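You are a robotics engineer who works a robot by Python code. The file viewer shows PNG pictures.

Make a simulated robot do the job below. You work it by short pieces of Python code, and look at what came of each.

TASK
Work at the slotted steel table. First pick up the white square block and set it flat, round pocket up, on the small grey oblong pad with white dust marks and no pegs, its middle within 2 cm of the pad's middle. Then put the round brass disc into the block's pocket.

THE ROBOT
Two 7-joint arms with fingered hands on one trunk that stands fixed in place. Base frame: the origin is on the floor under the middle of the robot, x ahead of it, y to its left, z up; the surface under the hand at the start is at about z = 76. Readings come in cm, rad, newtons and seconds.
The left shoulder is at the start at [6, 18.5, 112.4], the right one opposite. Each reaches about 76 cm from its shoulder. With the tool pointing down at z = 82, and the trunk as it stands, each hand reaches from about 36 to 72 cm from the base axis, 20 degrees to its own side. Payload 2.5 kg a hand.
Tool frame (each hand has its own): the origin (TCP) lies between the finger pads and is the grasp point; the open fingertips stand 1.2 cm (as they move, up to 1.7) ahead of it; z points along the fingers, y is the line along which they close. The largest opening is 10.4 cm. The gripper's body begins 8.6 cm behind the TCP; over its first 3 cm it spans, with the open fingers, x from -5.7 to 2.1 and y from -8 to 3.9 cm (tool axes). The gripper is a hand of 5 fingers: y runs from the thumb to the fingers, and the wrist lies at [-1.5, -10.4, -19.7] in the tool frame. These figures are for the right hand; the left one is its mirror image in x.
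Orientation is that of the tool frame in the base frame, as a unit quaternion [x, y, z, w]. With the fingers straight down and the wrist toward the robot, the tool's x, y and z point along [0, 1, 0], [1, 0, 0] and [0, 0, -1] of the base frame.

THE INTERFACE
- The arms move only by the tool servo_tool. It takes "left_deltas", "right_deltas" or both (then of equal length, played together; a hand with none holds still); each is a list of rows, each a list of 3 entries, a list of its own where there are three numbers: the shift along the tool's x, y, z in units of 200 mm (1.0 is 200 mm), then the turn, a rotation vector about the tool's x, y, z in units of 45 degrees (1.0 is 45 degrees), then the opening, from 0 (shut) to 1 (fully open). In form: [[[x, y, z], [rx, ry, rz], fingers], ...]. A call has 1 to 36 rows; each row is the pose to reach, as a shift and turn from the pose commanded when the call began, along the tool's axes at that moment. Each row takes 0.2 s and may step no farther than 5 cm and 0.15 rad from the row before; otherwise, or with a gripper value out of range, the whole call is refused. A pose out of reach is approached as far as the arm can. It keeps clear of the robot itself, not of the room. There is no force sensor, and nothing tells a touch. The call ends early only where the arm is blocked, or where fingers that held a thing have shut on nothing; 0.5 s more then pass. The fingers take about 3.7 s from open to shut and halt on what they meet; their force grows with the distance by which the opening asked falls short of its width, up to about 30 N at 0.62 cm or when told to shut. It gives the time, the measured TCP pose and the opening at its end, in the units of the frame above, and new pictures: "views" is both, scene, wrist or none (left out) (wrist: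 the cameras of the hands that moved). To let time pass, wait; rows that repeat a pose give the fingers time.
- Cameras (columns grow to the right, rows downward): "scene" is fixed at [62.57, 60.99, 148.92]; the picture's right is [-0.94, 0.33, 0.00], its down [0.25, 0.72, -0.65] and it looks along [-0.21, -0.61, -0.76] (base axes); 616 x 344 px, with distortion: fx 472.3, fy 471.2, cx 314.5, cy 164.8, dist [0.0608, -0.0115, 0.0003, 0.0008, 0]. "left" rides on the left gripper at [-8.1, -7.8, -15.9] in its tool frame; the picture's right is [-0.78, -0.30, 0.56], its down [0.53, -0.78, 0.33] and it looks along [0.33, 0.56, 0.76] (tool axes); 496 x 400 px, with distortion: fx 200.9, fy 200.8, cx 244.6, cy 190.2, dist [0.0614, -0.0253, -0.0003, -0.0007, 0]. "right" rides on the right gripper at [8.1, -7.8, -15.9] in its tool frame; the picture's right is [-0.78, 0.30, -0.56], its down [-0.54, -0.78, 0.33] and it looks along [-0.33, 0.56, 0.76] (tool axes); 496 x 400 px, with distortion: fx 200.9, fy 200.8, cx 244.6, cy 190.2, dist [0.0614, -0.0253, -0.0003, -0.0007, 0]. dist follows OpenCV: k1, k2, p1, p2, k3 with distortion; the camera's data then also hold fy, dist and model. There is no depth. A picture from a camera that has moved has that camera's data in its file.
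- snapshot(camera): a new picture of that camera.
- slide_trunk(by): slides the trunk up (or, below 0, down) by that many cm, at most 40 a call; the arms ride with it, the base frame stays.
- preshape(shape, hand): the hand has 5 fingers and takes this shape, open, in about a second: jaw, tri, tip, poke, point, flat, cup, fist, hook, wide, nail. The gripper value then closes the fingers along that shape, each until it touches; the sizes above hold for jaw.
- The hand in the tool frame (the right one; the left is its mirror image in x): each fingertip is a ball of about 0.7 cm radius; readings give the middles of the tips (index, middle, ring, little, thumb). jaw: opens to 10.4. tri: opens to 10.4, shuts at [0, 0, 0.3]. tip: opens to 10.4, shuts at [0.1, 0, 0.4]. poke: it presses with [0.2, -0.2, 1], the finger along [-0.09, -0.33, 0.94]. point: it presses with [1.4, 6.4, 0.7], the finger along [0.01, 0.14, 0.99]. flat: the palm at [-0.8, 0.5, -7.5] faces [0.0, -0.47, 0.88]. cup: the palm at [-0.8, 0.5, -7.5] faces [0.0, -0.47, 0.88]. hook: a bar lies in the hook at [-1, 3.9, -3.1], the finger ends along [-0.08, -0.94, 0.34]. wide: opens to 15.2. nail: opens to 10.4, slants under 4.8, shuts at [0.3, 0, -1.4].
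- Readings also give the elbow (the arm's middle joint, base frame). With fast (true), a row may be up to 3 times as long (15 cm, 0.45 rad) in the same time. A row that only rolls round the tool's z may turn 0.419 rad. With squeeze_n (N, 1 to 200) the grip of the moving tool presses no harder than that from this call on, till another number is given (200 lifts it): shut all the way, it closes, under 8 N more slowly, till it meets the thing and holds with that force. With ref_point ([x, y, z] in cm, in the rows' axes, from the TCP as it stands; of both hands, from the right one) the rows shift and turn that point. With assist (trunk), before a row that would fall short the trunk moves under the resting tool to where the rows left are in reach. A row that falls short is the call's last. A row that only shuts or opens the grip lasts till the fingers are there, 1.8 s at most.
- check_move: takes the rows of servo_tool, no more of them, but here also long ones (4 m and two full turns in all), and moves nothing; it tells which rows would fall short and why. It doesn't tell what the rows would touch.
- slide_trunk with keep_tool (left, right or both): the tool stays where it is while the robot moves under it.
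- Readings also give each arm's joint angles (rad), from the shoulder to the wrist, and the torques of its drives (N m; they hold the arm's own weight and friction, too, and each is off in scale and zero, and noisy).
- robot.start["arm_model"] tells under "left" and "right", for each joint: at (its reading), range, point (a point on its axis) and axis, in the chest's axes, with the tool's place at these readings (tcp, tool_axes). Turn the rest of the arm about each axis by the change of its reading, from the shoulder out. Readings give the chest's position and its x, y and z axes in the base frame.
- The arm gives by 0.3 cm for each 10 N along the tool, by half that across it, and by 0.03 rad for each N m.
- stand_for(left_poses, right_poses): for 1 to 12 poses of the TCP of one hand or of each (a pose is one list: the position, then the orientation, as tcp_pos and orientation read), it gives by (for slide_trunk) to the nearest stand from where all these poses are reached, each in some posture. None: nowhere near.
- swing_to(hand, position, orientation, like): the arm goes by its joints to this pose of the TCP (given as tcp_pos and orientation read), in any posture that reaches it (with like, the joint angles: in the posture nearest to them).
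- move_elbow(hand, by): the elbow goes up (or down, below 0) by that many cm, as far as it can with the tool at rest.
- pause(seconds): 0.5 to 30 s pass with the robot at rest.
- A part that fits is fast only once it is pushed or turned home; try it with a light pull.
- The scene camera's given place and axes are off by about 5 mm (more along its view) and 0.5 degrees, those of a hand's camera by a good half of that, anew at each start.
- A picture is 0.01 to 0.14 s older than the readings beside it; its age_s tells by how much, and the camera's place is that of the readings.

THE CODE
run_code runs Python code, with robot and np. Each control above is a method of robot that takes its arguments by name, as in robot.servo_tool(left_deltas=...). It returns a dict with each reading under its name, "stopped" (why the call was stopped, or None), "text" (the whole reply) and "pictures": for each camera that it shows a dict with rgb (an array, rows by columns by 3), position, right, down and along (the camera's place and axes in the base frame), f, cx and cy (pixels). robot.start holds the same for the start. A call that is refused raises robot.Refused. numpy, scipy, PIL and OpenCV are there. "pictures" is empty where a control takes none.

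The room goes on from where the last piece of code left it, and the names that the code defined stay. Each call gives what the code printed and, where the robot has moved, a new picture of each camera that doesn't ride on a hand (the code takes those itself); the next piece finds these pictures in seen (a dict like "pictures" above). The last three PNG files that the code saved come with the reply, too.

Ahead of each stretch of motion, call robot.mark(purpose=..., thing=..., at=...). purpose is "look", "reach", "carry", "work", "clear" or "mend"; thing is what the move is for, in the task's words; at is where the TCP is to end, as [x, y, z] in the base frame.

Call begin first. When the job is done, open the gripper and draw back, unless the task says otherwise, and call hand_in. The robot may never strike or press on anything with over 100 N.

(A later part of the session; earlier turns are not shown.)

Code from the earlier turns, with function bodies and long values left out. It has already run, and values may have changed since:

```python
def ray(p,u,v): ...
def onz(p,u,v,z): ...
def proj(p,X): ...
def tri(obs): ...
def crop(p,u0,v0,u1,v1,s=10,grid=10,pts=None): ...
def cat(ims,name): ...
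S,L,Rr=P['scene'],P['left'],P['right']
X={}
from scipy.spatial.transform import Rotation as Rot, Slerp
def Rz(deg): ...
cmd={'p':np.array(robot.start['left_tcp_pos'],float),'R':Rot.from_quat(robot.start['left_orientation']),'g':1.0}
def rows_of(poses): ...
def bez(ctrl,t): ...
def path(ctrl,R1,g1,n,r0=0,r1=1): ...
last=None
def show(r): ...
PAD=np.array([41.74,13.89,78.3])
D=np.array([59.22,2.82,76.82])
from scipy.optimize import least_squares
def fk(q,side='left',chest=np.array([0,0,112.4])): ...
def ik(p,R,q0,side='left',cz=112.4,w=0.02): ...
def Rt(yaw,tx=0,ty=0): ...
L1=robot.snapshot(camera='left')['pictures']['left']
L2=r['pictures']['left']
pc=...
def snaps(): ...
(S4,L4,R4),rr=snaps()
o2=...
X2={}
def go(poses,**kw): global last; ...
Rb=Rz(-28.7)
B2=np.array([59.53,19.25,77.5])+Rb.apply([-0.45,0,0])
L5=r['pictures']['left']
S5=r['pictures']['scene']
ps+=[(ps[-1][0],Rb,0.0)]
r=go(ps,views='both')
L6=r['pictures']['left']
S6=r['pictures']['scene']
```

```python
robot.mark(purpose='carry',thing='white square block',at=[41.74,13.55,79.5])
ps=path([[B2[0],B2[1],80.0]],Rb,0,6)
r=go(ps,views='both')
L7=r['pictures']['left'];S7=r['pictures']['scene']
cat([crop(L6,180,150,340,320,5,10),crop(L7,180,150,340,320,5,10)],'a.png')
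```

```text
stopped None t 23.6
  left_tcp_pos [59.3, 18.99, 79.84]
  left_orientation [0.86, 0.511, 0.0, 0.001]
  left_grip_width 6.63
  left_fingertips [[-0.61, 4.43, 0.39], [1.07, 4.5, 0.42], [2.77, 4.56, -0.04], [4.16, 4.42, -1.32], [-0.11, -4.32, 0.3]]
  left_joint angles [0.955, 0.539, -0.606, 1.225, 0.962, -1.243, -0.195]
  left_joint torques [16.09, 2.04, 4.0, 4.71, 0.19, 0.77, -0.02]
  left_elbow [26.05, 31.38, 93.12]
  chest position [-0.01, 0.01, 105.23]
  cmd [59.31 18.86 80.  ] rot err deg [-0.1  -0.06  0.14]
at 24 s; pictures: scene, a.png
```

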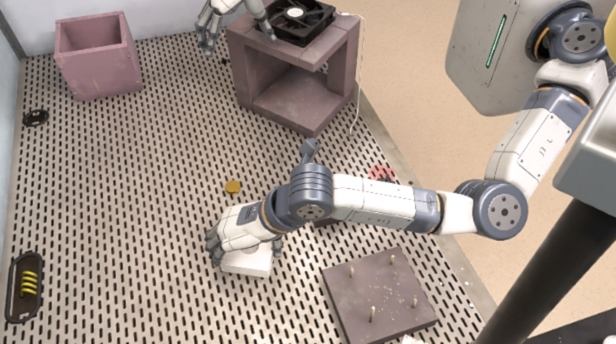

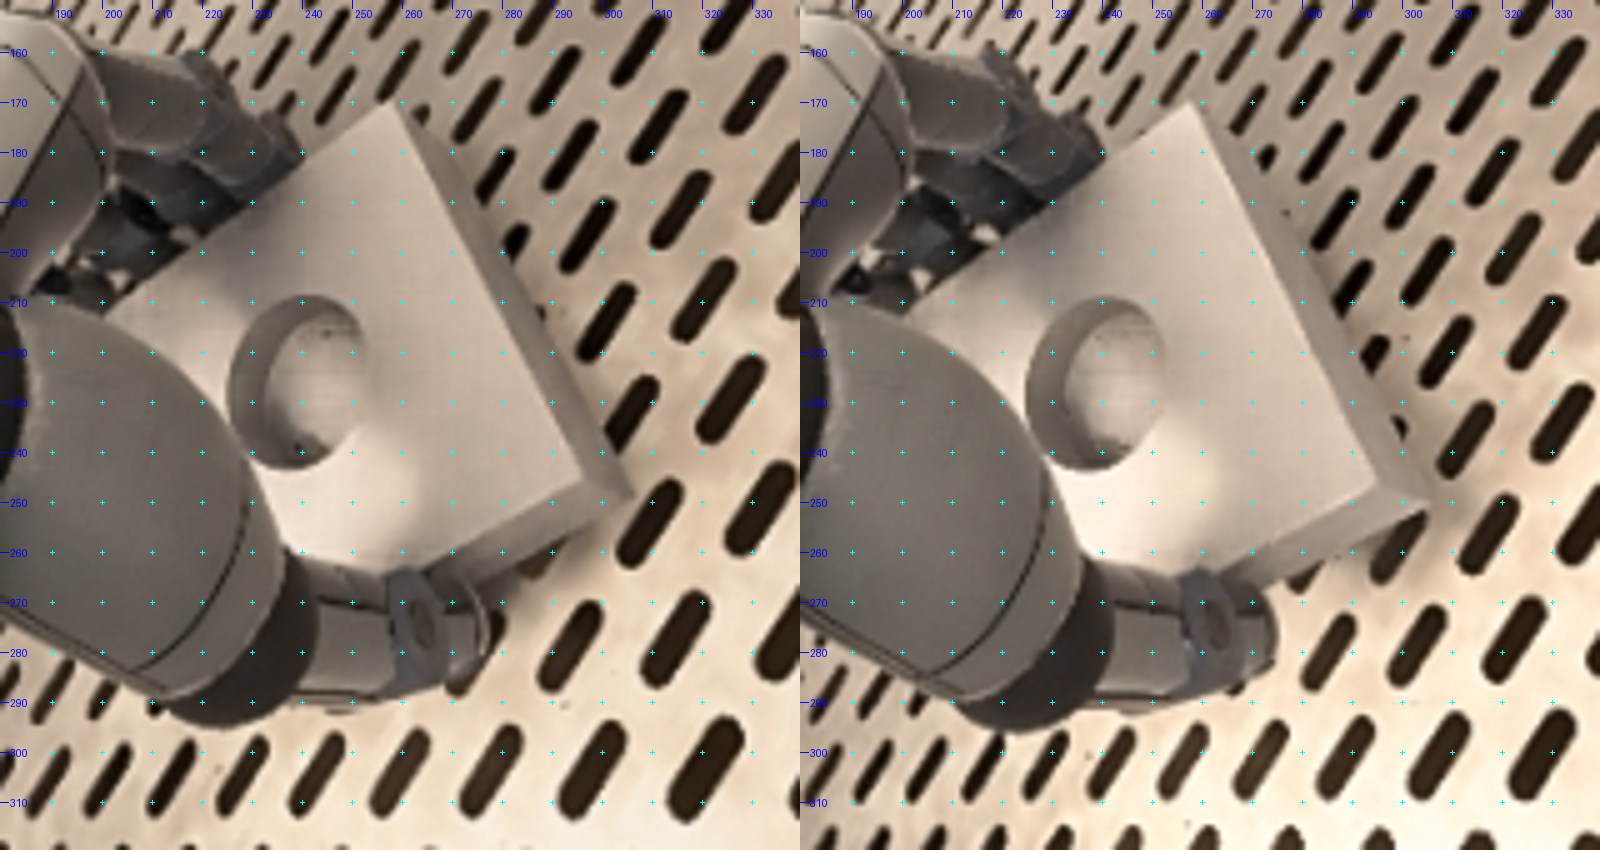

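```python
def toolpose(r): return np.array(r['left_tcp_pos'],float),Rot.from_quat(r['left_orientation'])
p7,Q7=toolpose(r)
off=Q7.inv().apply(onz(L7,238.5,226,p7[2]+1.0)-p7);print(off)
Rp=Rz(-2.7);T=PAD-Rp.apply([off[0],off[1],0])
ps=path([[B2[0]-1,B2[1]-0.3,82.6],[T[0]+1,T[1],82.6],[T[0],T[1],80.3]],Rp,0,16,r0=0.03,r1=0.95)
print(np.array([p for p,_,_ in ps]))
t=robot.check_move(left_deltas=rows_of(ps))['text'];print(t)
if t.startswith('every'):
    r=go(ps,views='both')
    L8=r['pictures']['left'];S8=r['pictures']['scene']
    cat([crop(L8,180,150,340,320,5,10,pts=proj(L8,pc)),crop(S8,280,140,400,250,7,10,pts=proj(S8,pc))],'a.png')
```

```text
[ 0.35 -0.05 -1.  ]
[[59.23 18.83 80.16]
 [58.86 18.71 80.54]
 [58.11 18.48 80.94]
 [57.03 18.13 81.3 ]
 [55.67 17.7  81.58]
 [54.1  17.2  81.79]
 [52.4  16.66 81.93]
 [50.61 16.11 81.99]
 [48.83 15.55 81.97]
 [47.11 15.02 81.87]
 [45.54 14.55 81.7 ]
 [44.16 14.14 81.47]
 [43.05 13.83 81.16]
 [42.27 13.63 80.81]
 [41.86 13.54 80.46]
 [41.77 13.54 80.3 ]]
every row is in reach
left fingertips at the last pose, as now bent (base frame): [[46.2, 12.7, 79.8], [46.3, 14.4, 79.8], [46.4, 16.1, 80.2], [46.4, 17.5, 81.5], [37.5, 13.7, 79.9]]
stopped None t 27.3
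  left_tcp_pos [41.73, 13.59, 80.16]
  left_orientation [0.724, 0.689, 0.001, 0.001]
  left_grip_width 6.61
  left_fingertips [[-0.61, 4.43, 0.39], [1.07, 4.5, 0.42], [2.77, 4.56, -0.04], [4.16, 4.42, -1.32], [0.14, -4.28, 0.3]]
  left_joint angles [0.56, 0.707, -0.649, 2.265, 0.504, -1.679, 0.85]
  left_joint torques [10.2, 2.39, 3.79, 3.55, -0.41, 0.57, -0.01]
  left_elbow [18.56, 35.03, 88.22]
  chest position [0.04, -0.06, 105.4]
  cmd [41.77 13.54 80.3 ] rot err deg [-0.   -0.16 -0.14]
at 27 s; pictures: scene, a.png
```

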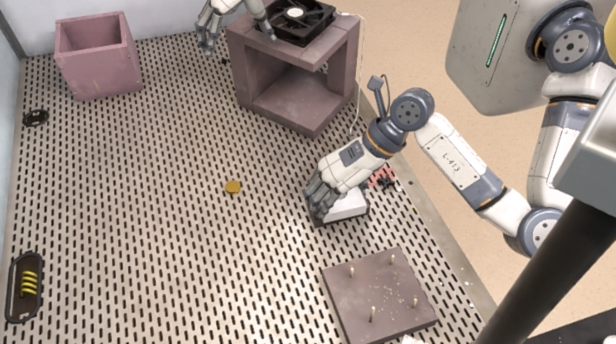

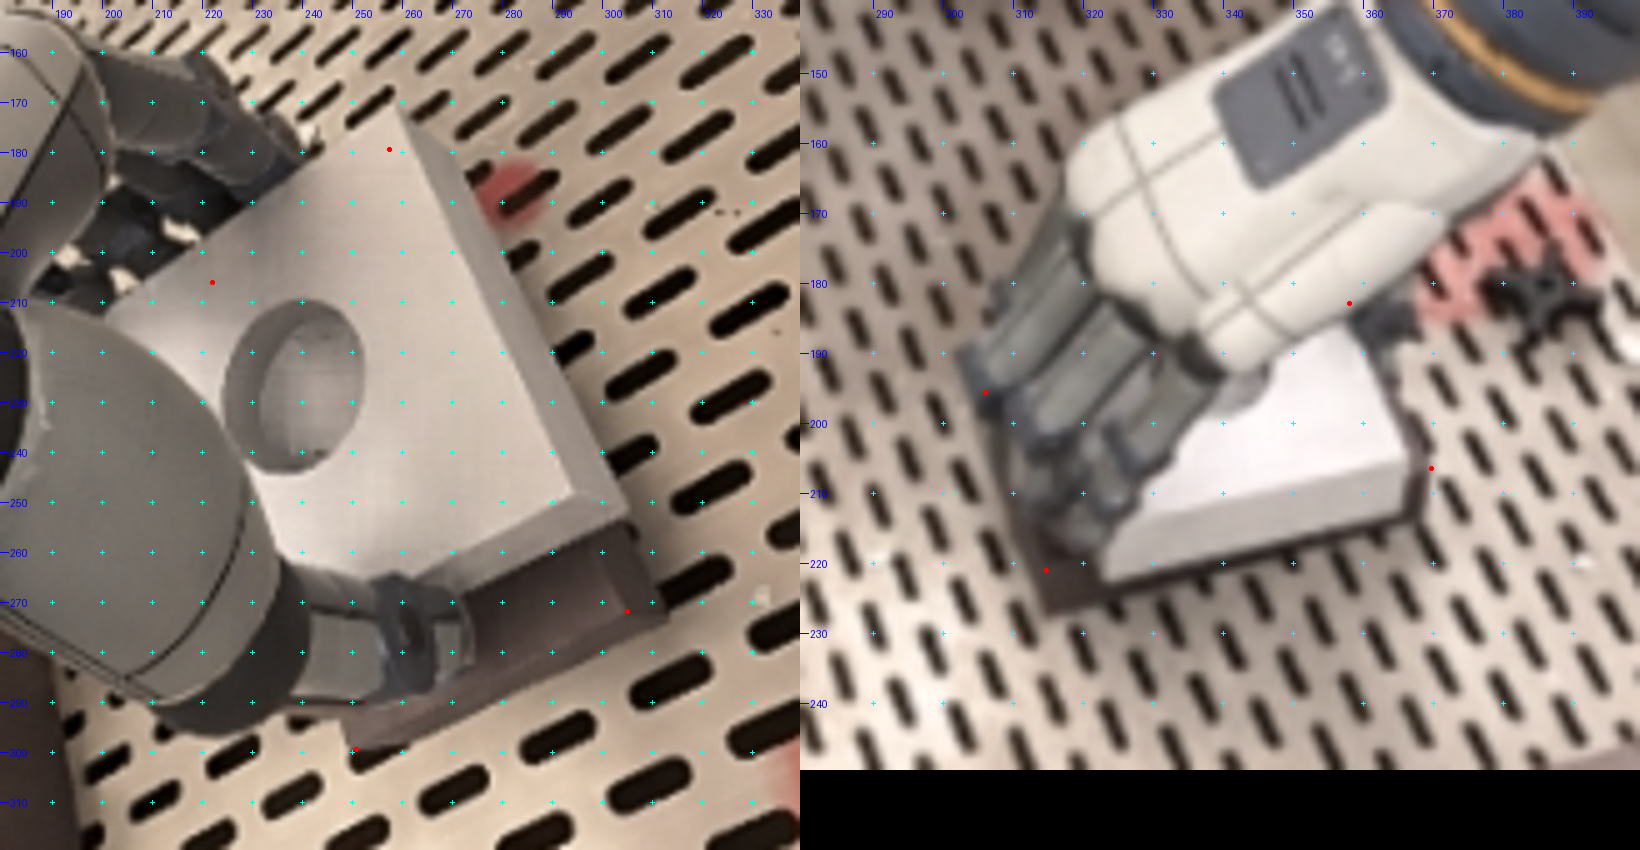

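```python
ps=path([[T[0]+0.05,T[1],79.6]],Rp,0,3)
r=go(ps,views='both');L9=r['pictures']['left'];S9=r['pictures']['scene']
robot.mark(purpose='clear',thing='white square block',at=[42.5,13.2,85])
ps=[(cmd['p'],Rp,1.0)]
r=go(ps,views='both');L10=r['pictures']['left'];S10=r['pictures']['scene'];r10=r
cat([crop(L9,180,150,340,320,5,10),crop(L10,180,150,340,320,5,10)],'a.png')
```

```text
stopped None t 28.1
  left_tcp_pos [41.88, 13.56, 79.82]
  left_orientation [0.725, 0.689, 0.002, 0.001]
  left_grip_width 6.57
  left_fingertips [[-0.61, 4.43, 0.39], [1.07, 4.5, 0.42], [2.77, 4.56, -0.04], [4.16, 4.42, -1.32], [-0.01, -4.32, 0.29]]
  left_joint angles [0.552, 0.707, -0.651, 2.255, 0.497, -1.663, 0.846]
  left_joint torques [7.3, 1.67, 2.09, 2.0, -0.27, 0.19, 0.02]
  left_elbow [18.27, 35.02, 88.19]
  chest position [-0.01, -0.07, 105.41]
  cmd [41.82 13.54 79.6 ] rot err deg [ 0.08 -0.24 -0.22]
stopped None t 29.7
  left_tcp_pos [41.91, 13.51, 79.52]
  left_orientation [0.724, 0.69, 0.001, 0.001]
  left_grip_width 10.14
  left_fingertips [[-0.58, 5.87, 0.3], [1.07, 6.0, 0.44], [2.85, 5.88, -0.01], [4.25, 5.6, -1.84], [-0.02, -6.0, 0.18]]
  left_joint angles [0.545, 0.709, -0.656, 2.255, 0.49, -1.656, 0.848]
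  left_joint torques [9.17, 1.92, 3.42, 3.39, -0.39, 0.48, 0.01]
  left_elbow [18.49, 34.79, 87.86]
  chest position [0.03, -0.06, 105.4]
  cmd [41.82 13.54 79.6 ] rot err deg [-0.   -0.16 -0.05]
at 30 s; pictures: scene, a.png
```

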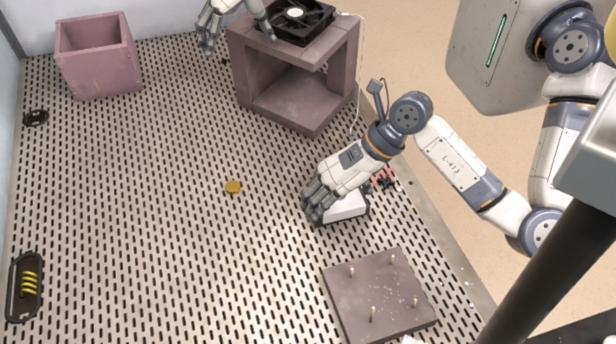

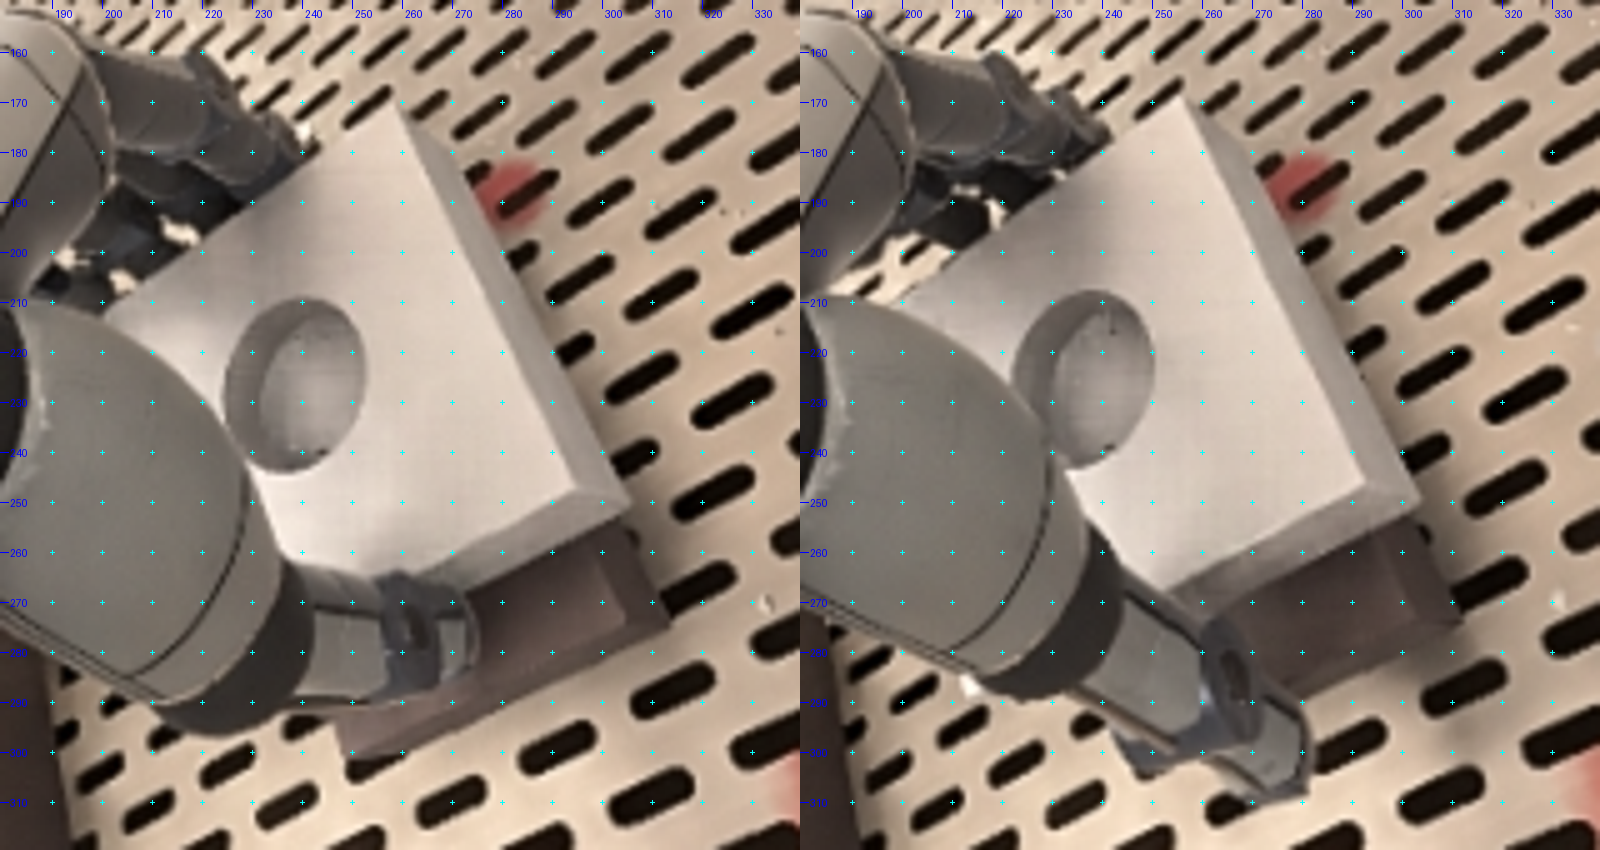

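```python
ps=path([[cmd['p'][0],cmd['p'][1],84.5],[43.2,12.7,86]],Rz(-5),1,7,r0=0.5)
r=go(ps)
robot.mark(purpose='reach',thing='round brass disc',at=[59.3,2.9,76.0])
r=robot.preshape(shape='nail',hand='left');show(r);print(r['text'])
(S11,L11,R11),rr=snaps();r11=r
cat([crop(L11,180,150,360,330,5,10,pts=proj(L11,pc)),crop(S11,280,140,400,250,7,10,pts=proj(S11,pc))],'a.png')
```

```text
stopped None t 31.6
  left_tcp_pos [43.24, 12.72, 85.88]
  left_orientation [0.737, 0.675, 0.001, 0.002]
  left_grip_width 10.11
  left_fingertips [[-0.62, 5.79, 0.29], [1.07, 6.0, 0.44], [2.85, 5.88, -0.01], [4.21, 5.5, -1.8], [-0.01, -5.93, 0.11]]
  left_joint angles [0.759, 0.625, -0.606, 2.22, 0.639, -1.833, 0.796]
  left_joint torques [10.18, 1.3, 3.32, 2.71, -0.41, 0.51, 0.03]
  left_elbow [22.64, 33.2, 90.27]
  chest position [0.03, -0.06, 105.4]
  cmd [43.2 12.7 86. ] rot err deg [-0.09 -0.24 -0.03]
stopped None t 32.5
  left_tcp_pos [43.24, 12.71, 85.9]
  left_orientation [0.737, 0.676, 0.001, 0.002]
  left_grip_width 10.39
  left_fingertips [[0.02, 5.91, 0.15], [0.86, -0.47, -4.36], [2.47, -0.73, -4.95], [3.55, -0.96, -5.57], [-0.01, -5.93, 0.11]]
  left_joint angles [0.759, 0.623, -0.606, 2.22, 0.637, -1.834, 0.798]
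  left_joint torques [10.26, 1.58, 3.31, 2.43, -0.36, 0.51, 0.0]
  left_elbow [22.64, 33.2, 90.27]
  chest position [0.03, -0.06, 105.4]
  cmd [43.2 12.7 86. ] rot err deg [-0.09 -0.24  0.06]
time: 32.5
left_tcp_pos: [43.24, 12.71, 85.9]
left_orientation: [0.737, 0.676, 0.001, 0.002]
left_grip_width: 10.39
left_shape: nail
left_fingertips: [[0.02, 5.91, 0.15], [0.86, -0.47, -4.36], [2.47, -0.73, -4.95], [3.55, -0.96, -5.57], [-0.01, -5.93, 0.11]]
left_joint angles: [0.759, 0.623, -0.606, 2.22, 0.637, -1.834, 0.798]
left_joint torques: [10.26, 1.58, 3.31, 2.43, -0.36, 0.51, 0.0]
left_elbow: [22.64, 33.2, 90.27]
right_tcp_pos: [51.78, -11.94, 97.83]
right_orientation: [0.707, 0.708, 0.0, 0.001]
right_grip_width: 10.37
right_shape: jaw
right_fingertips: [[0.59, 5.75, 0.26], [-1.08, 5.82, 0.37], [-2.74, 5.9, 0.03], [-4.28, 5.72, -1.95], [-0.06, -5.85, 0.28]]
right_joint angles: [1.525, 0.628, -1.063, 1.719, -2.101, 1.693, -2.227]
right_joint torques: [11.21, 0.66, 4.7, 1.41, -0.71, -0.5, 0.15]
right_elbow: [28.71, -33.07, 105.36]
trunk travel left (down, up): [-44.8, 49.2]
chest position: [0.03, -0.06, 105.4]
chest axes: [[1.0, 0.0, 0.0], [0.0, 1.0, 0.0], [0.0, 0.0, 1.0]]
at 32 s; pictures: scene, a.png
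```

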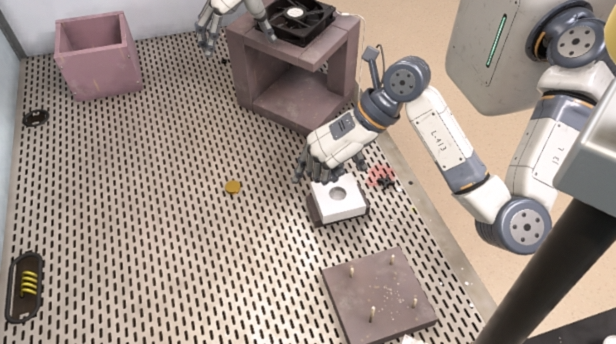

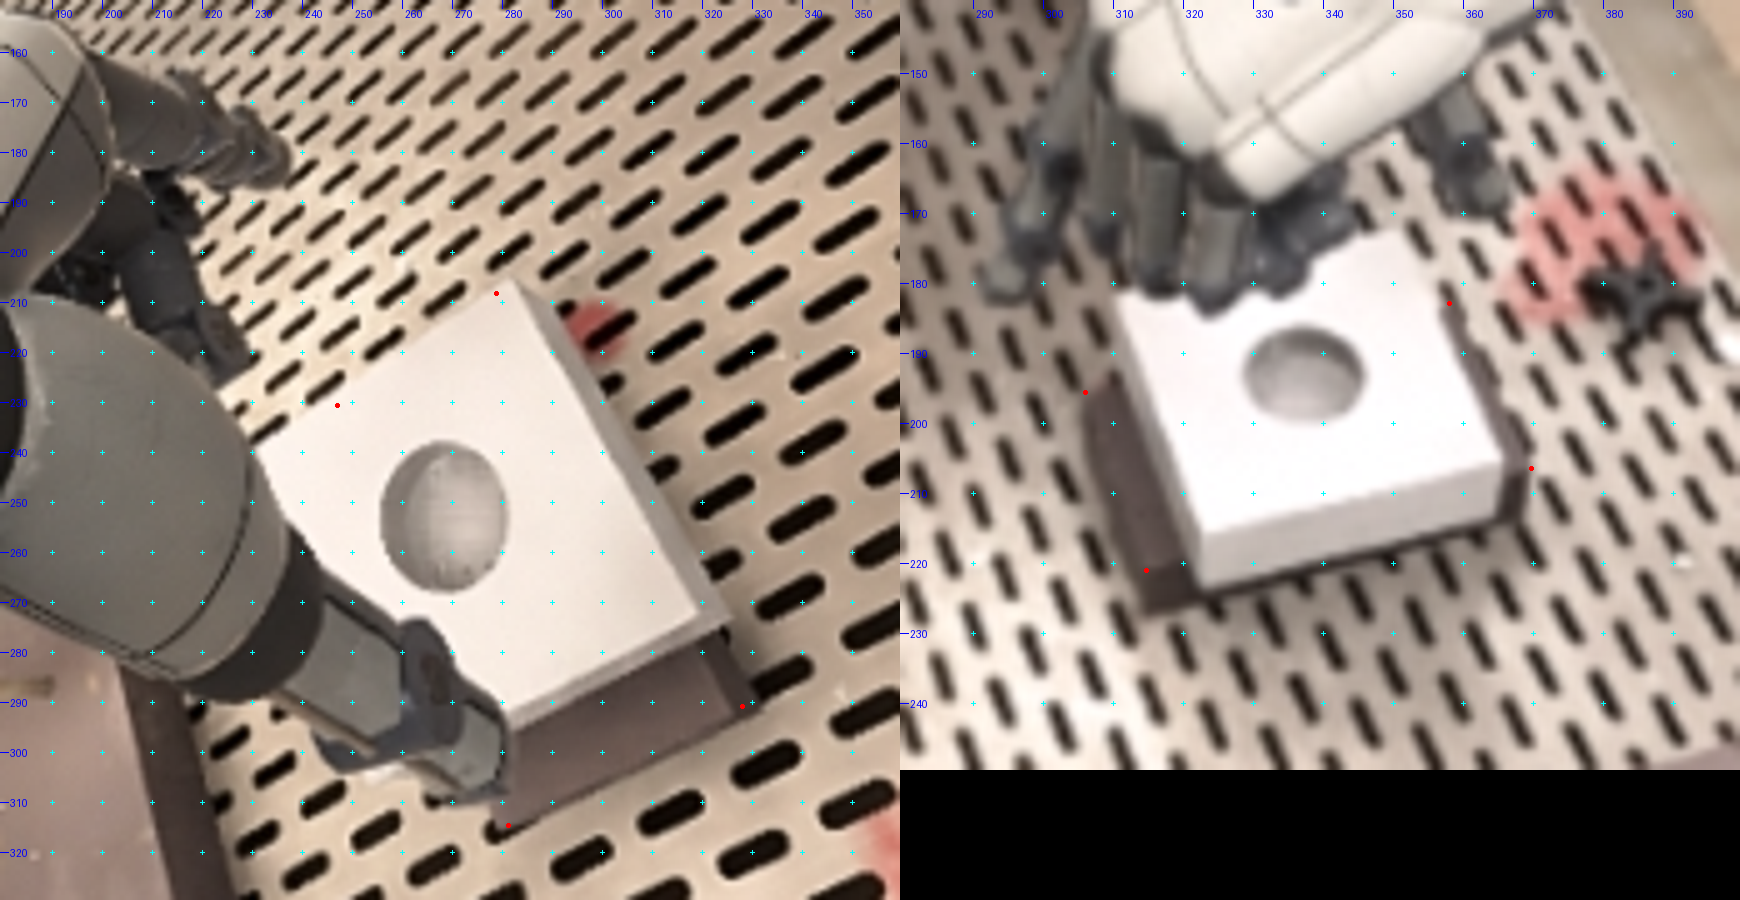

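```python
print('pocket',tri([(L11,268.4,252.7),(S11,337.3,193.0),(L9,238.5,226.5)]))
Rd=Rz(-32)
Dt=D-Rd.apply([-0.3,0,0])
ps=path([[50,9,88],[Dt[0],Dt[1],86],[Dt[0],Dt[1],78.8]],Rd,0.385,16,r1=0.7)
ps=[(p,Q,0.385) for p,Q,g in ps]
for p,Q,g in ps[::2]: print(p,'cam',p+Q.apply([-8.1,-7.8,-15.9]))
t=robot.check_move(left_deltas=rows_of(ps))['text'];print(t)
if t.startswith('every'):
    r=go(ps);r12=r
    (S12,L12,R12),rr=snaps()
    cat([crop(L12,200,170,320,290,8,10,pts=proj(L12,D)),crop(R12,70,110,170,210,8,10,pts=proj(R12,D))],'a.png');crop(S12,190,140,290,220,8).save('b.png')
```

```text
pocket (array([41.88, 13.99, 80.97]), [0.04000818815618207, 0.00811943534639138, 0.04001705106029055])
[43.39 12.6  86.05] cam [ 34.86   5.26 101.95]
[44.84 11.79 86.4 ] cam [ 35.96   4.89 102.3 ]
[47.56 10.24 86.71] cam [ 38.08   4.2  102.61]
[51.09  8.16 86.53] cam [ 40.95   3.31 102.43]
[54.78  5.93 85.47] cam [ 44.08   2.45 101.37]
[57.74  4.1  83.33] cam [46.83  1.37 99.23]
[59.14  3.22 80.69] cam [48.23  0.49 96.59]
[59.38  3.08 79.02] cam [48.47  0.34 94.92]
every row is in reach
left fingertips at the last pose, as now bent (base frame): [[64.4, -0.1, 78.5], [59.5, 4.1, 83.1], [60.0, 5.6, 83.7], [60.5, 6.7, 84.3], [54.3, 6.3, 78.6]]
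stopped None t 36.1
  left_tcp_pos [59.34, 3.11, 78.63]
  left_orientation [0.874, 0.486, 0.001, -0.001]
  left_grip_width 4.04
  left_fingertips [[-0.21, 2.66, -1.38], [0.9, -0.46, -4.7], [2.49, -0.7, -5.47], [3.53, -0.85, -6.19], [-0.06, -2.75, -1.49]]
  left_joint angles [1.011, 0.215, -0.768, 1.159, 0.745, -1.208, 0.037]
  left_joint torques [15.26, -0.97, 3.13, 4.51, -0.02, 0.75, 0.0]
  left_elbow [29.52, 22.96, 92.59]
  chest position [0.03, -0.06, 105.4]
  cmd [59.38  3.07 78.8 ] rot err deg [ 0.16 -0.04  0.15]
at 36 s; pictures: scene, a.png, b.png
```

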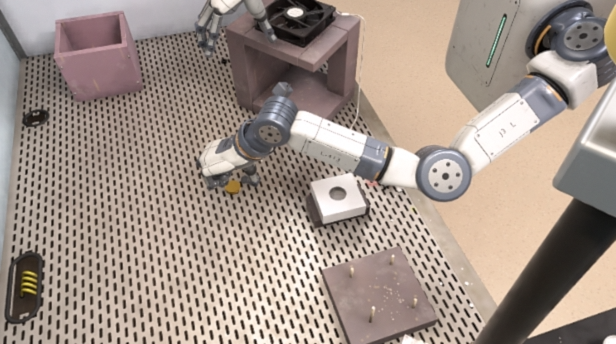

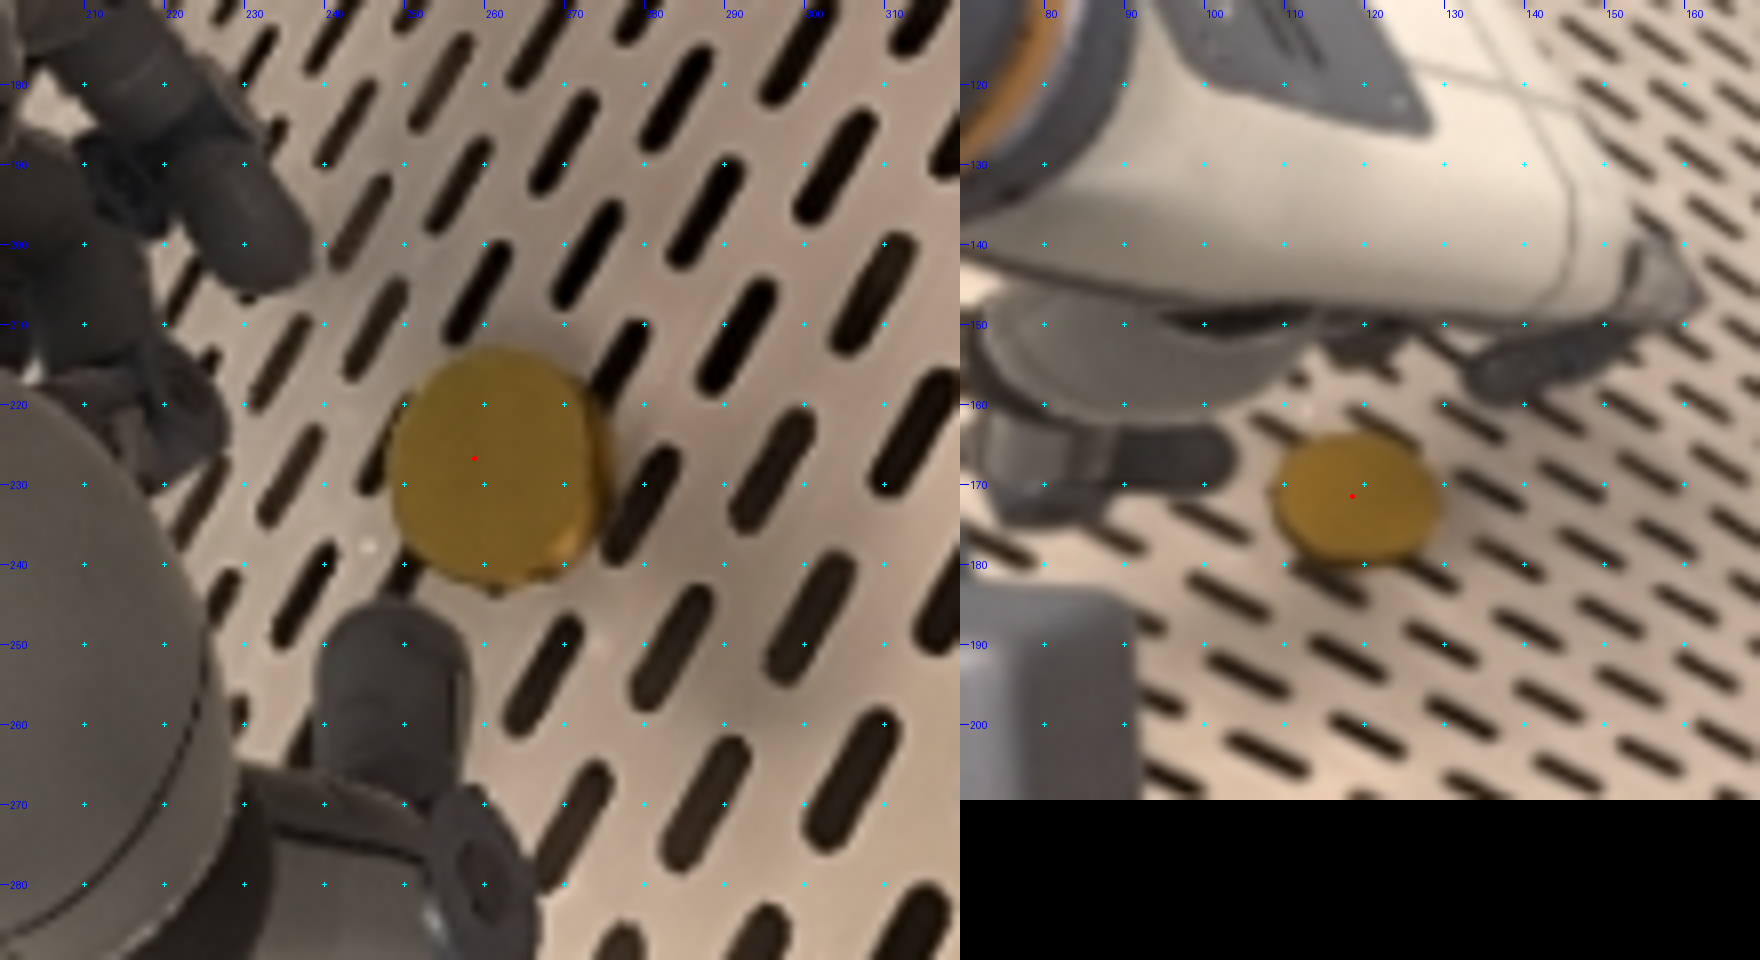

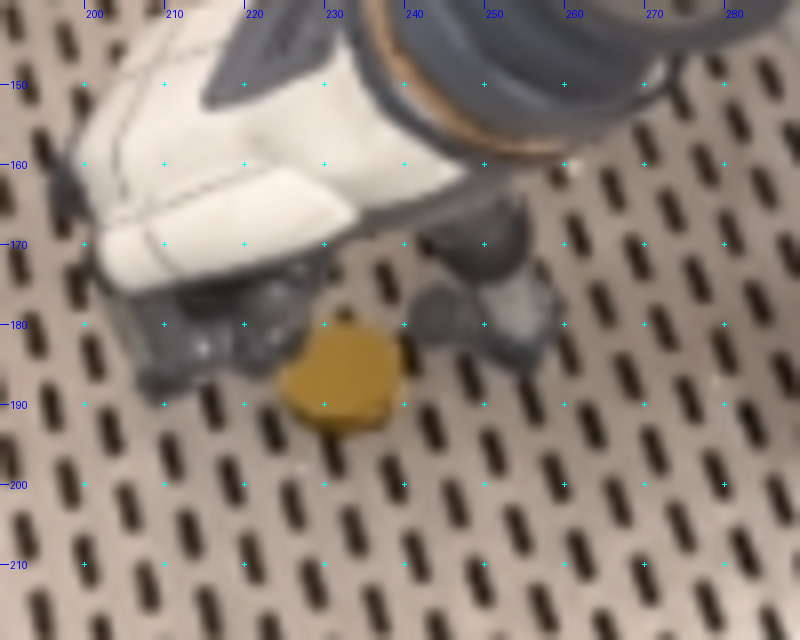

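```python
cams={'S':(S,'s'),'L':(L,'l'),'R':(Rr,'r'),'L1':(L1,'l'),'L2':(L2,'l'),'L4':(L4,'l'),'R4':(R4,'r'),'L5':(L5,'l'),'L9':(L9,'l'),'L10':(L10,'l'),'L11':(L11,'l'),'L12':(L12,'l'),'R12':(R12,'r'),'L8':(L8,'l')}
OB=[
('b1+-','S',192.7,256.2),('b1+-','L',335.5,114.8),('b1+-','R',70.8,76.2),('b1+-','L1',293,191.2),('b1+-','L2',264.5,171),
('b1--','S',240.3,256.8),('b1--','L',341.5,141),('b1--','R',9.3,87.3),('b1--','L1',327.8,252.7),('b1--','L2',303.3,246.3),
('b1-+','S',233.5,302.4),('b1-+','L',308,151.8),
('b1++','S',183,301),('b1++','L',304.5,127.8),('b1++','R',34.8,34.3),('b1++','L1',243.3,222),
('b1c','S',212.5,278.2),('b1c','L',321.7,133.2),('b1c','R',22.8,59),('b1c','L1',279.2,235),('b1c','L2',246.5,226.5),
('b1--b','L2',312.6,249.4),
('b2++','S',220.3,270.2),('b2++','L4',236.8,200.3),('b2++','R4',22.5,68.3),('b2++','L5',217,216.5),
('b2+-','L4',284.2,186.7),('b2+-','R4',52.3,114.7),('b2+-','L5',271.5,180.3),
('b2--','S',278,236.2),('b2--','L4',293.3,245.3),('b2--','L5',307,251),
('b2-+','S',267,278.1),('b2-+','L4',238.7,254),
('b2c','S',250,252.8),('b2c','L4',261.4,220.3),('b2c','L5',254.2,230.9),('b2--b','L4',299.8,247.8),
('b3c','L11',268.4,252.7),('b3c','S',337.3,193.0),('b3c','L10',236.3,225.3),
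('b3--','L11',319.2,272),('b3--','L10',292.8,246),('b3--','S',350.8,172),
('b3+-','L11',282,205.3),('b3+-','L10',255.5,168.3),
('b3-+','S',365.4,205),('b3++','S',322.6,215.7),('b3--b','L10',303.8,249.5),('b3++b','S',322.5,223.6),
('p+-','S',305.7,195.3),('p+-','L',431.5,160.7),('p--','S',358,182.8),('p--','L',484.5,208.3),('p--','L9',304.5,272.3),('p--','L11',328,290.5),
('p-+','S',369.5,206.3),('p-+','L',442.8,226),('p++','S',314.5,220.8),('p++','L',397.8,177.7),('p--b','L9',313.6,274.5),('p++b','S',314.3,227.8),
('d','S',232.1,185.7),('d','L',425.4,100.3),('d','R',119.2,171.2),('d','L12',260.4,227.6),('d','R12',119.2,171.4),
('th12','L12',248.3,253.3),('ix12','L12',231.2,199.3),('th12','R12',99.2,166.6),('ix12','R12',137.5,156),('th12','S',244.5,178.7)]
p12,Q12=toolpose(r12)
FIX={'th12':p12+Q12.apply(r12['left_fingertips'][4]),'ix12':p12+Q12.apply(r12['left_fingertips'][0])}
G0=dict(zt=76.15,hb=2.3,hp=2.3,w=8.0,b1x=66.3,b1y=21.8,b1a=-20.5,b2x=59.5,b2y=19.25,b2a=-28.7,b3x=41.9,b3y=14,b3a=-2,px=41.74,py=13.9,pa=-1,pl=10.5,pw=5.7,dx=59.2,dy=2.8,dz=76.8)
ang=np.linspace(0,2*np.pi,48,endpoint=False);circ=np.stack([np.cos(ang),np.sin(ang),0*ang],1)
def pt(n,g):
    if n in FIX:return FIX[n],0
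    if n=='d':return np.array([g['dx'],g['dy'],g['dz']]),1.45
    if n[0]=='b':
        k=n[:2];s=n[2:];z=g['zt']+g['hb']+(g['hp'] if k=='b3' else 0);l=w=g['w'];h=g['hb']
    else: k='p';s=n[1:];z=g['zt']+g['hp'];l=g['pl'];w=g['pw'];h=g['hp']
    c=np.array([g[k+'x'],g[k+'y'],z])
    if s=='c':return c,1.59
    v=Rot.from_euler('z',g[k+'a'],degrees=True).apply([l/2*(1 if s[0]=='+' else -1),w/2*(1 if s[1]=='+' else -1),-h if s.endswith('b') else 0])
    return c+v,0
def adj(p,e):
    M=np.stack([p['right'],p['down'],p['along']],1);M2=M@Rot.from_rotvec(np.radians(e[3:])).as_matrix()
    q=dict(p);q['position']=p['position']+M@e[:3];q['right'],q['down'],q['along']=M2.T;return q
def bundle():
    ks=list(G0);fr=[c for c in cams if c!='S']
    def un(x):
        g=dict(zip(ks,x));n=len(ks);m={t:x[n+6*i:n+6*i+6] for i,t in enumerate('slr')}
        f={c:x[n+18+6*i:n+24+6*i] for i,c in enumerate(fr)};f['S']=np.zeros(6);return g,m,f
    def res(x):
        g,m,f=un(x);C={c:adj(p,m[t]+f[c]) for c,(p,t) in cams.items()};o=[]
        for n,c,u,v in OB:
            Xp,rad=pt(n,g)
            if rad: uv=proj(C[c],Xp+rad*circ);uv=(uv.max(0)+uv.min(0))/2
            else: uv=proj(C[c],Xp)[0]
            o+=list((uv-[u,v])/(1.0 if n in FIX else 0.35))
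        o+=list(m['s']/[.5,.5,.8,.5,.5,.5])+list(m['l']/.3)+list(m['r']/.3)
        for c in fr:o+=list(f[c]/[.04,.04,.04,.08,.08,.08])
        return np.array(o)
    s=least_squares(res,np.r_[list(G0.values()),np.zeros(18+6*len(fr))],loss='soft_l1',max_nfev=12)
    g,m,f=un(s.x);sd=np.sqrt(np.diag(np.linalg.inv(s.jac.T@s.jac)))
    print({k:(round(float(g[k]),2),round(float(sd[i]),2)) for i,k in enumerate(ks)});print(m)
    e=s.fun[:2*len(OB)].reshape(-1,2);print('rms',np.sqrt((e**2).mean()),[(OB[i][:2],e[i]) for i in range(len(OB)) if abs(e[i]).max()>2 or OB[i][0] in FIX])
    return g,m,f
G,MT,FR=bundle()
Dn=np.array([G['dx'],G['dy'],G['dz']]);print('disc in tool',Q12.inv().apply(Dn-p12))
```

```text
{'zt': (76.07, 0.16), 'hb': (2.48, 0.06), 'hp': (2.41, 0.07), 'w': (7.91, 0.03), 'b1x': (66.34, 0.11), 'b1y': (21.66, 0.09), 'b1a': (-20.47, 0.22), 'b2x': (59.53, 0.11), 'b2y': (19.11, 0.09), 'b2a': (-29.2, 0.22), 'b3x': (41.9, 0.1), 'b3y': (13.87, 0.1), 'b3a': (-2.52, 0.25), 'px': (41.77, 0.09), 'py': (13.77, 0.09), 'pa': (-1.61, 0.24), 'pl': (10.47, 0.05), 'pw': (5.8, 0.05), 'dx': (59.16, 0.11), 'dy': (2.64, 0.06), 'dz': (76.85, 0.18)}
{'s': array([ 0.12, -0.07,  0.08,  0.01, -0.1 , -0.03]), 'l': array([-0.04, -0.03,  0.1 ,  0.23,  0.3 ,  0.14]), 'r': array([ 0.01,  0.12, -0.03, -0.16, -0.  ,  0.12])}
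rms 0.7853846026404557 [(('b3--', 'L11'), array([2.06, 0.59])), (('p--', 'L11'), array([-3.13,  0.36])), (('p--b', 'L9'), array([ 0.15, -2.48])), (('th12', 'L12'), array([-0.8, -0.6])), (('ix12', 'L12'), array([ 0.94, -0.29])), (('th12', 'R12'), array([-0.27, -0.63])), (('ix12', 'R12'), array([-0.32,  1.31])), (('th12', 'S'), array([-1.05,  0.47]))]
disc in tool [-0.5   0.1   1.78]
at 36 s; pictures: none, as the robot has not moved
```

```python
tgt=cmd['p']+Rd.apply([-0.33,0.14,0])
ps=path([[tgt[0],tgt[1],77.5],[tgt[0],tgt[1],75.9]],Rd,0.385,5)
r=go(ps);r13=r
(S13,L13,R13),rr=snaps()
p13,Q13=toolpose(r);La=adj(L13,MT['l'])
print('disc in tool',Q13.inv().apply(Dn-p13))
tips=p13+Q13.apply(np.array(r['left_fingertips'])[[0,4]])
cat([crop(L13,200,175,290,275,9,10,pts=proj(La,np.r_[tips,Dn+1.45*circ[::2]])),crop(S13,195,150,275,220,10,10)],'a.png');crop(R13,60,110,180,230,7).save('b.png')
```

```text
stopped None t 37.4
  left_tcp_pos [59.41, 2.75, 75.62]
  left_orientation [0.874, 0.486, 0.001, -0.001]
  left_grip_width 4.04
  left_fingertips [[-0.21, 2.66, -1.38], [0.9, -0.46, -4.7], [2.49, -0.7, -5.47], [3.53, -0.85, -6.19], [-0.06, -2.75, -1.49]]
  left_joint angles [0.972, 0.192, -0.782, 1.103, 0.724, -1.133, 0.017]
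  left_joint torques [14.74, -0.05, 3.15, 5.17, 0.04, 0.7, -0.03]
  left_elbow [28.92, 22.28, 91.49]
  chest position [0.03, -0.06, 105.4]
  cmd [59.32  2.72 75.9 ] rot err deg [ 0.16 -0.04  0.15]
disc in tool [-0.22 -0.15 -1.23]
at 37 s; pictures: scene, a.png, b.png
```

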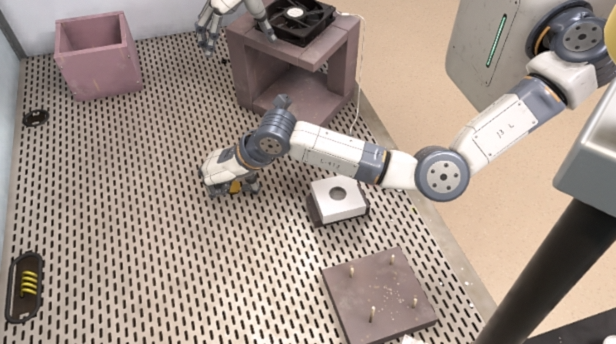

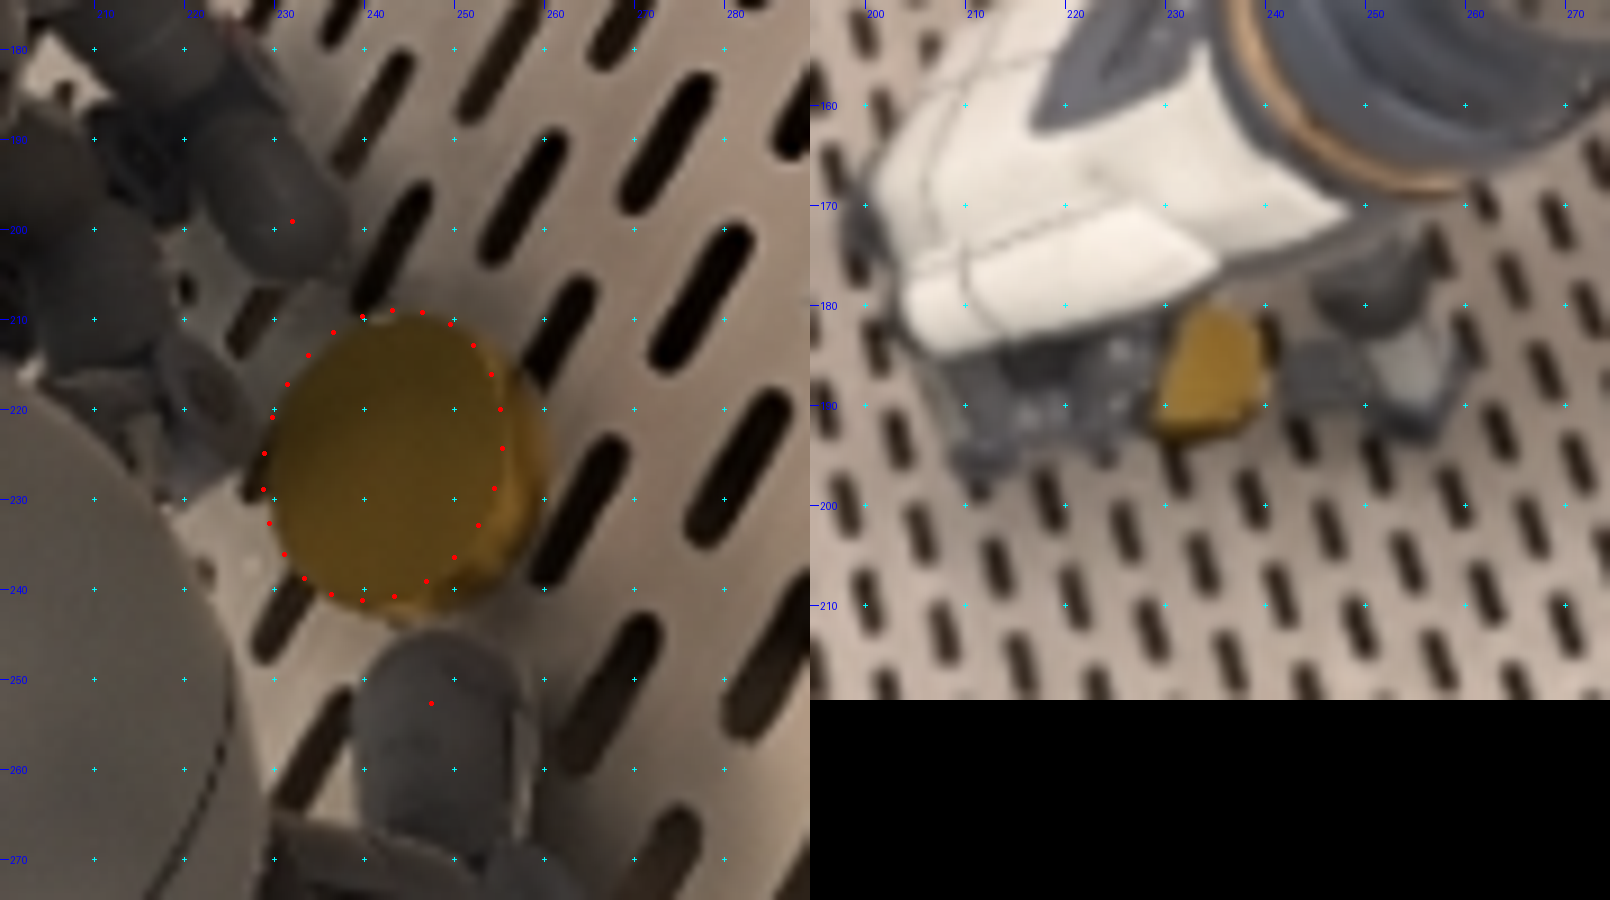

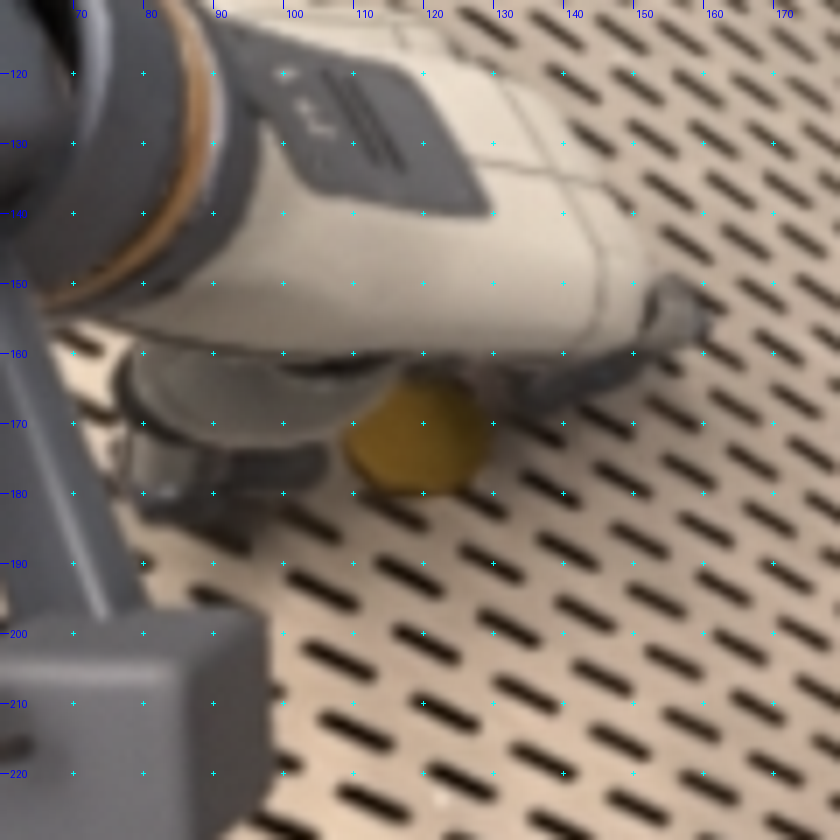

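```python
tgt=cmd['p']+Rd.apply([-0.05,-0.15,0]);tgt[2]=75.25
ps=path([tgt],Rd,0.385,2)+[(tgt,Rd,0.0)]
r=go(ps,squeeze_n=5);r14=r
(S14,L14,R14),rr=snaps()
def bright(p,k=1.8):
    q=dict(p);q['rgb']=(255*(p['rgb']/255.)**(1/k)).astype(np.uint8);return q
p14,Q14=toolpose(r);La=adj(L14,MT['l'])
tips=p14+Q14.apply(np.array(r['left_fingertips'])[[0,4]]);print(tips)
cat([crop(bright(L14),200,175,290,275,9,10,pts=proj(La,np.r_[tips,Dn+1.45*circ[::2]])),crop(S14,195,150,275,220,10,10)],'a.png');crop(bright(R14),60,110,180,230,7).save('b.png')
```

```text
stopped None t 39.4
  left_tcp_pos [59.41, 2.79, 75.31]
  left_orientation [0.874, 0.486, 0.002, 0.0]
  left_grip_width 2.57
  left_fingertips [[-0.24, 1.84, -1.44], [0.9, -0.3, -5.13], [2.49, -0.7, -5.88], [3.61, -0.73, -6.44], [-0.19, -2.17, -1.51]]
  left_joint angles [0.962, 0.195, -0.782, 1.105, 0.721, -1.124, 0.017]
  left_joint torques [13.46, -0.41, 2.54, 4.19, -0.01, 0.42, 0.02]
  left_elbow [28.81, 22.49, 91.31]
  chest position [0.01, -0.06, 105.4]
  cmd [59.17  2.76 75.25] rot err deg [ 0.11 -0.2   0.15]
[[60.84  1.61 76.75]
 [57.46  3.77 76.82]]
at 39 s; pictures: scene, a.png, b.png
```

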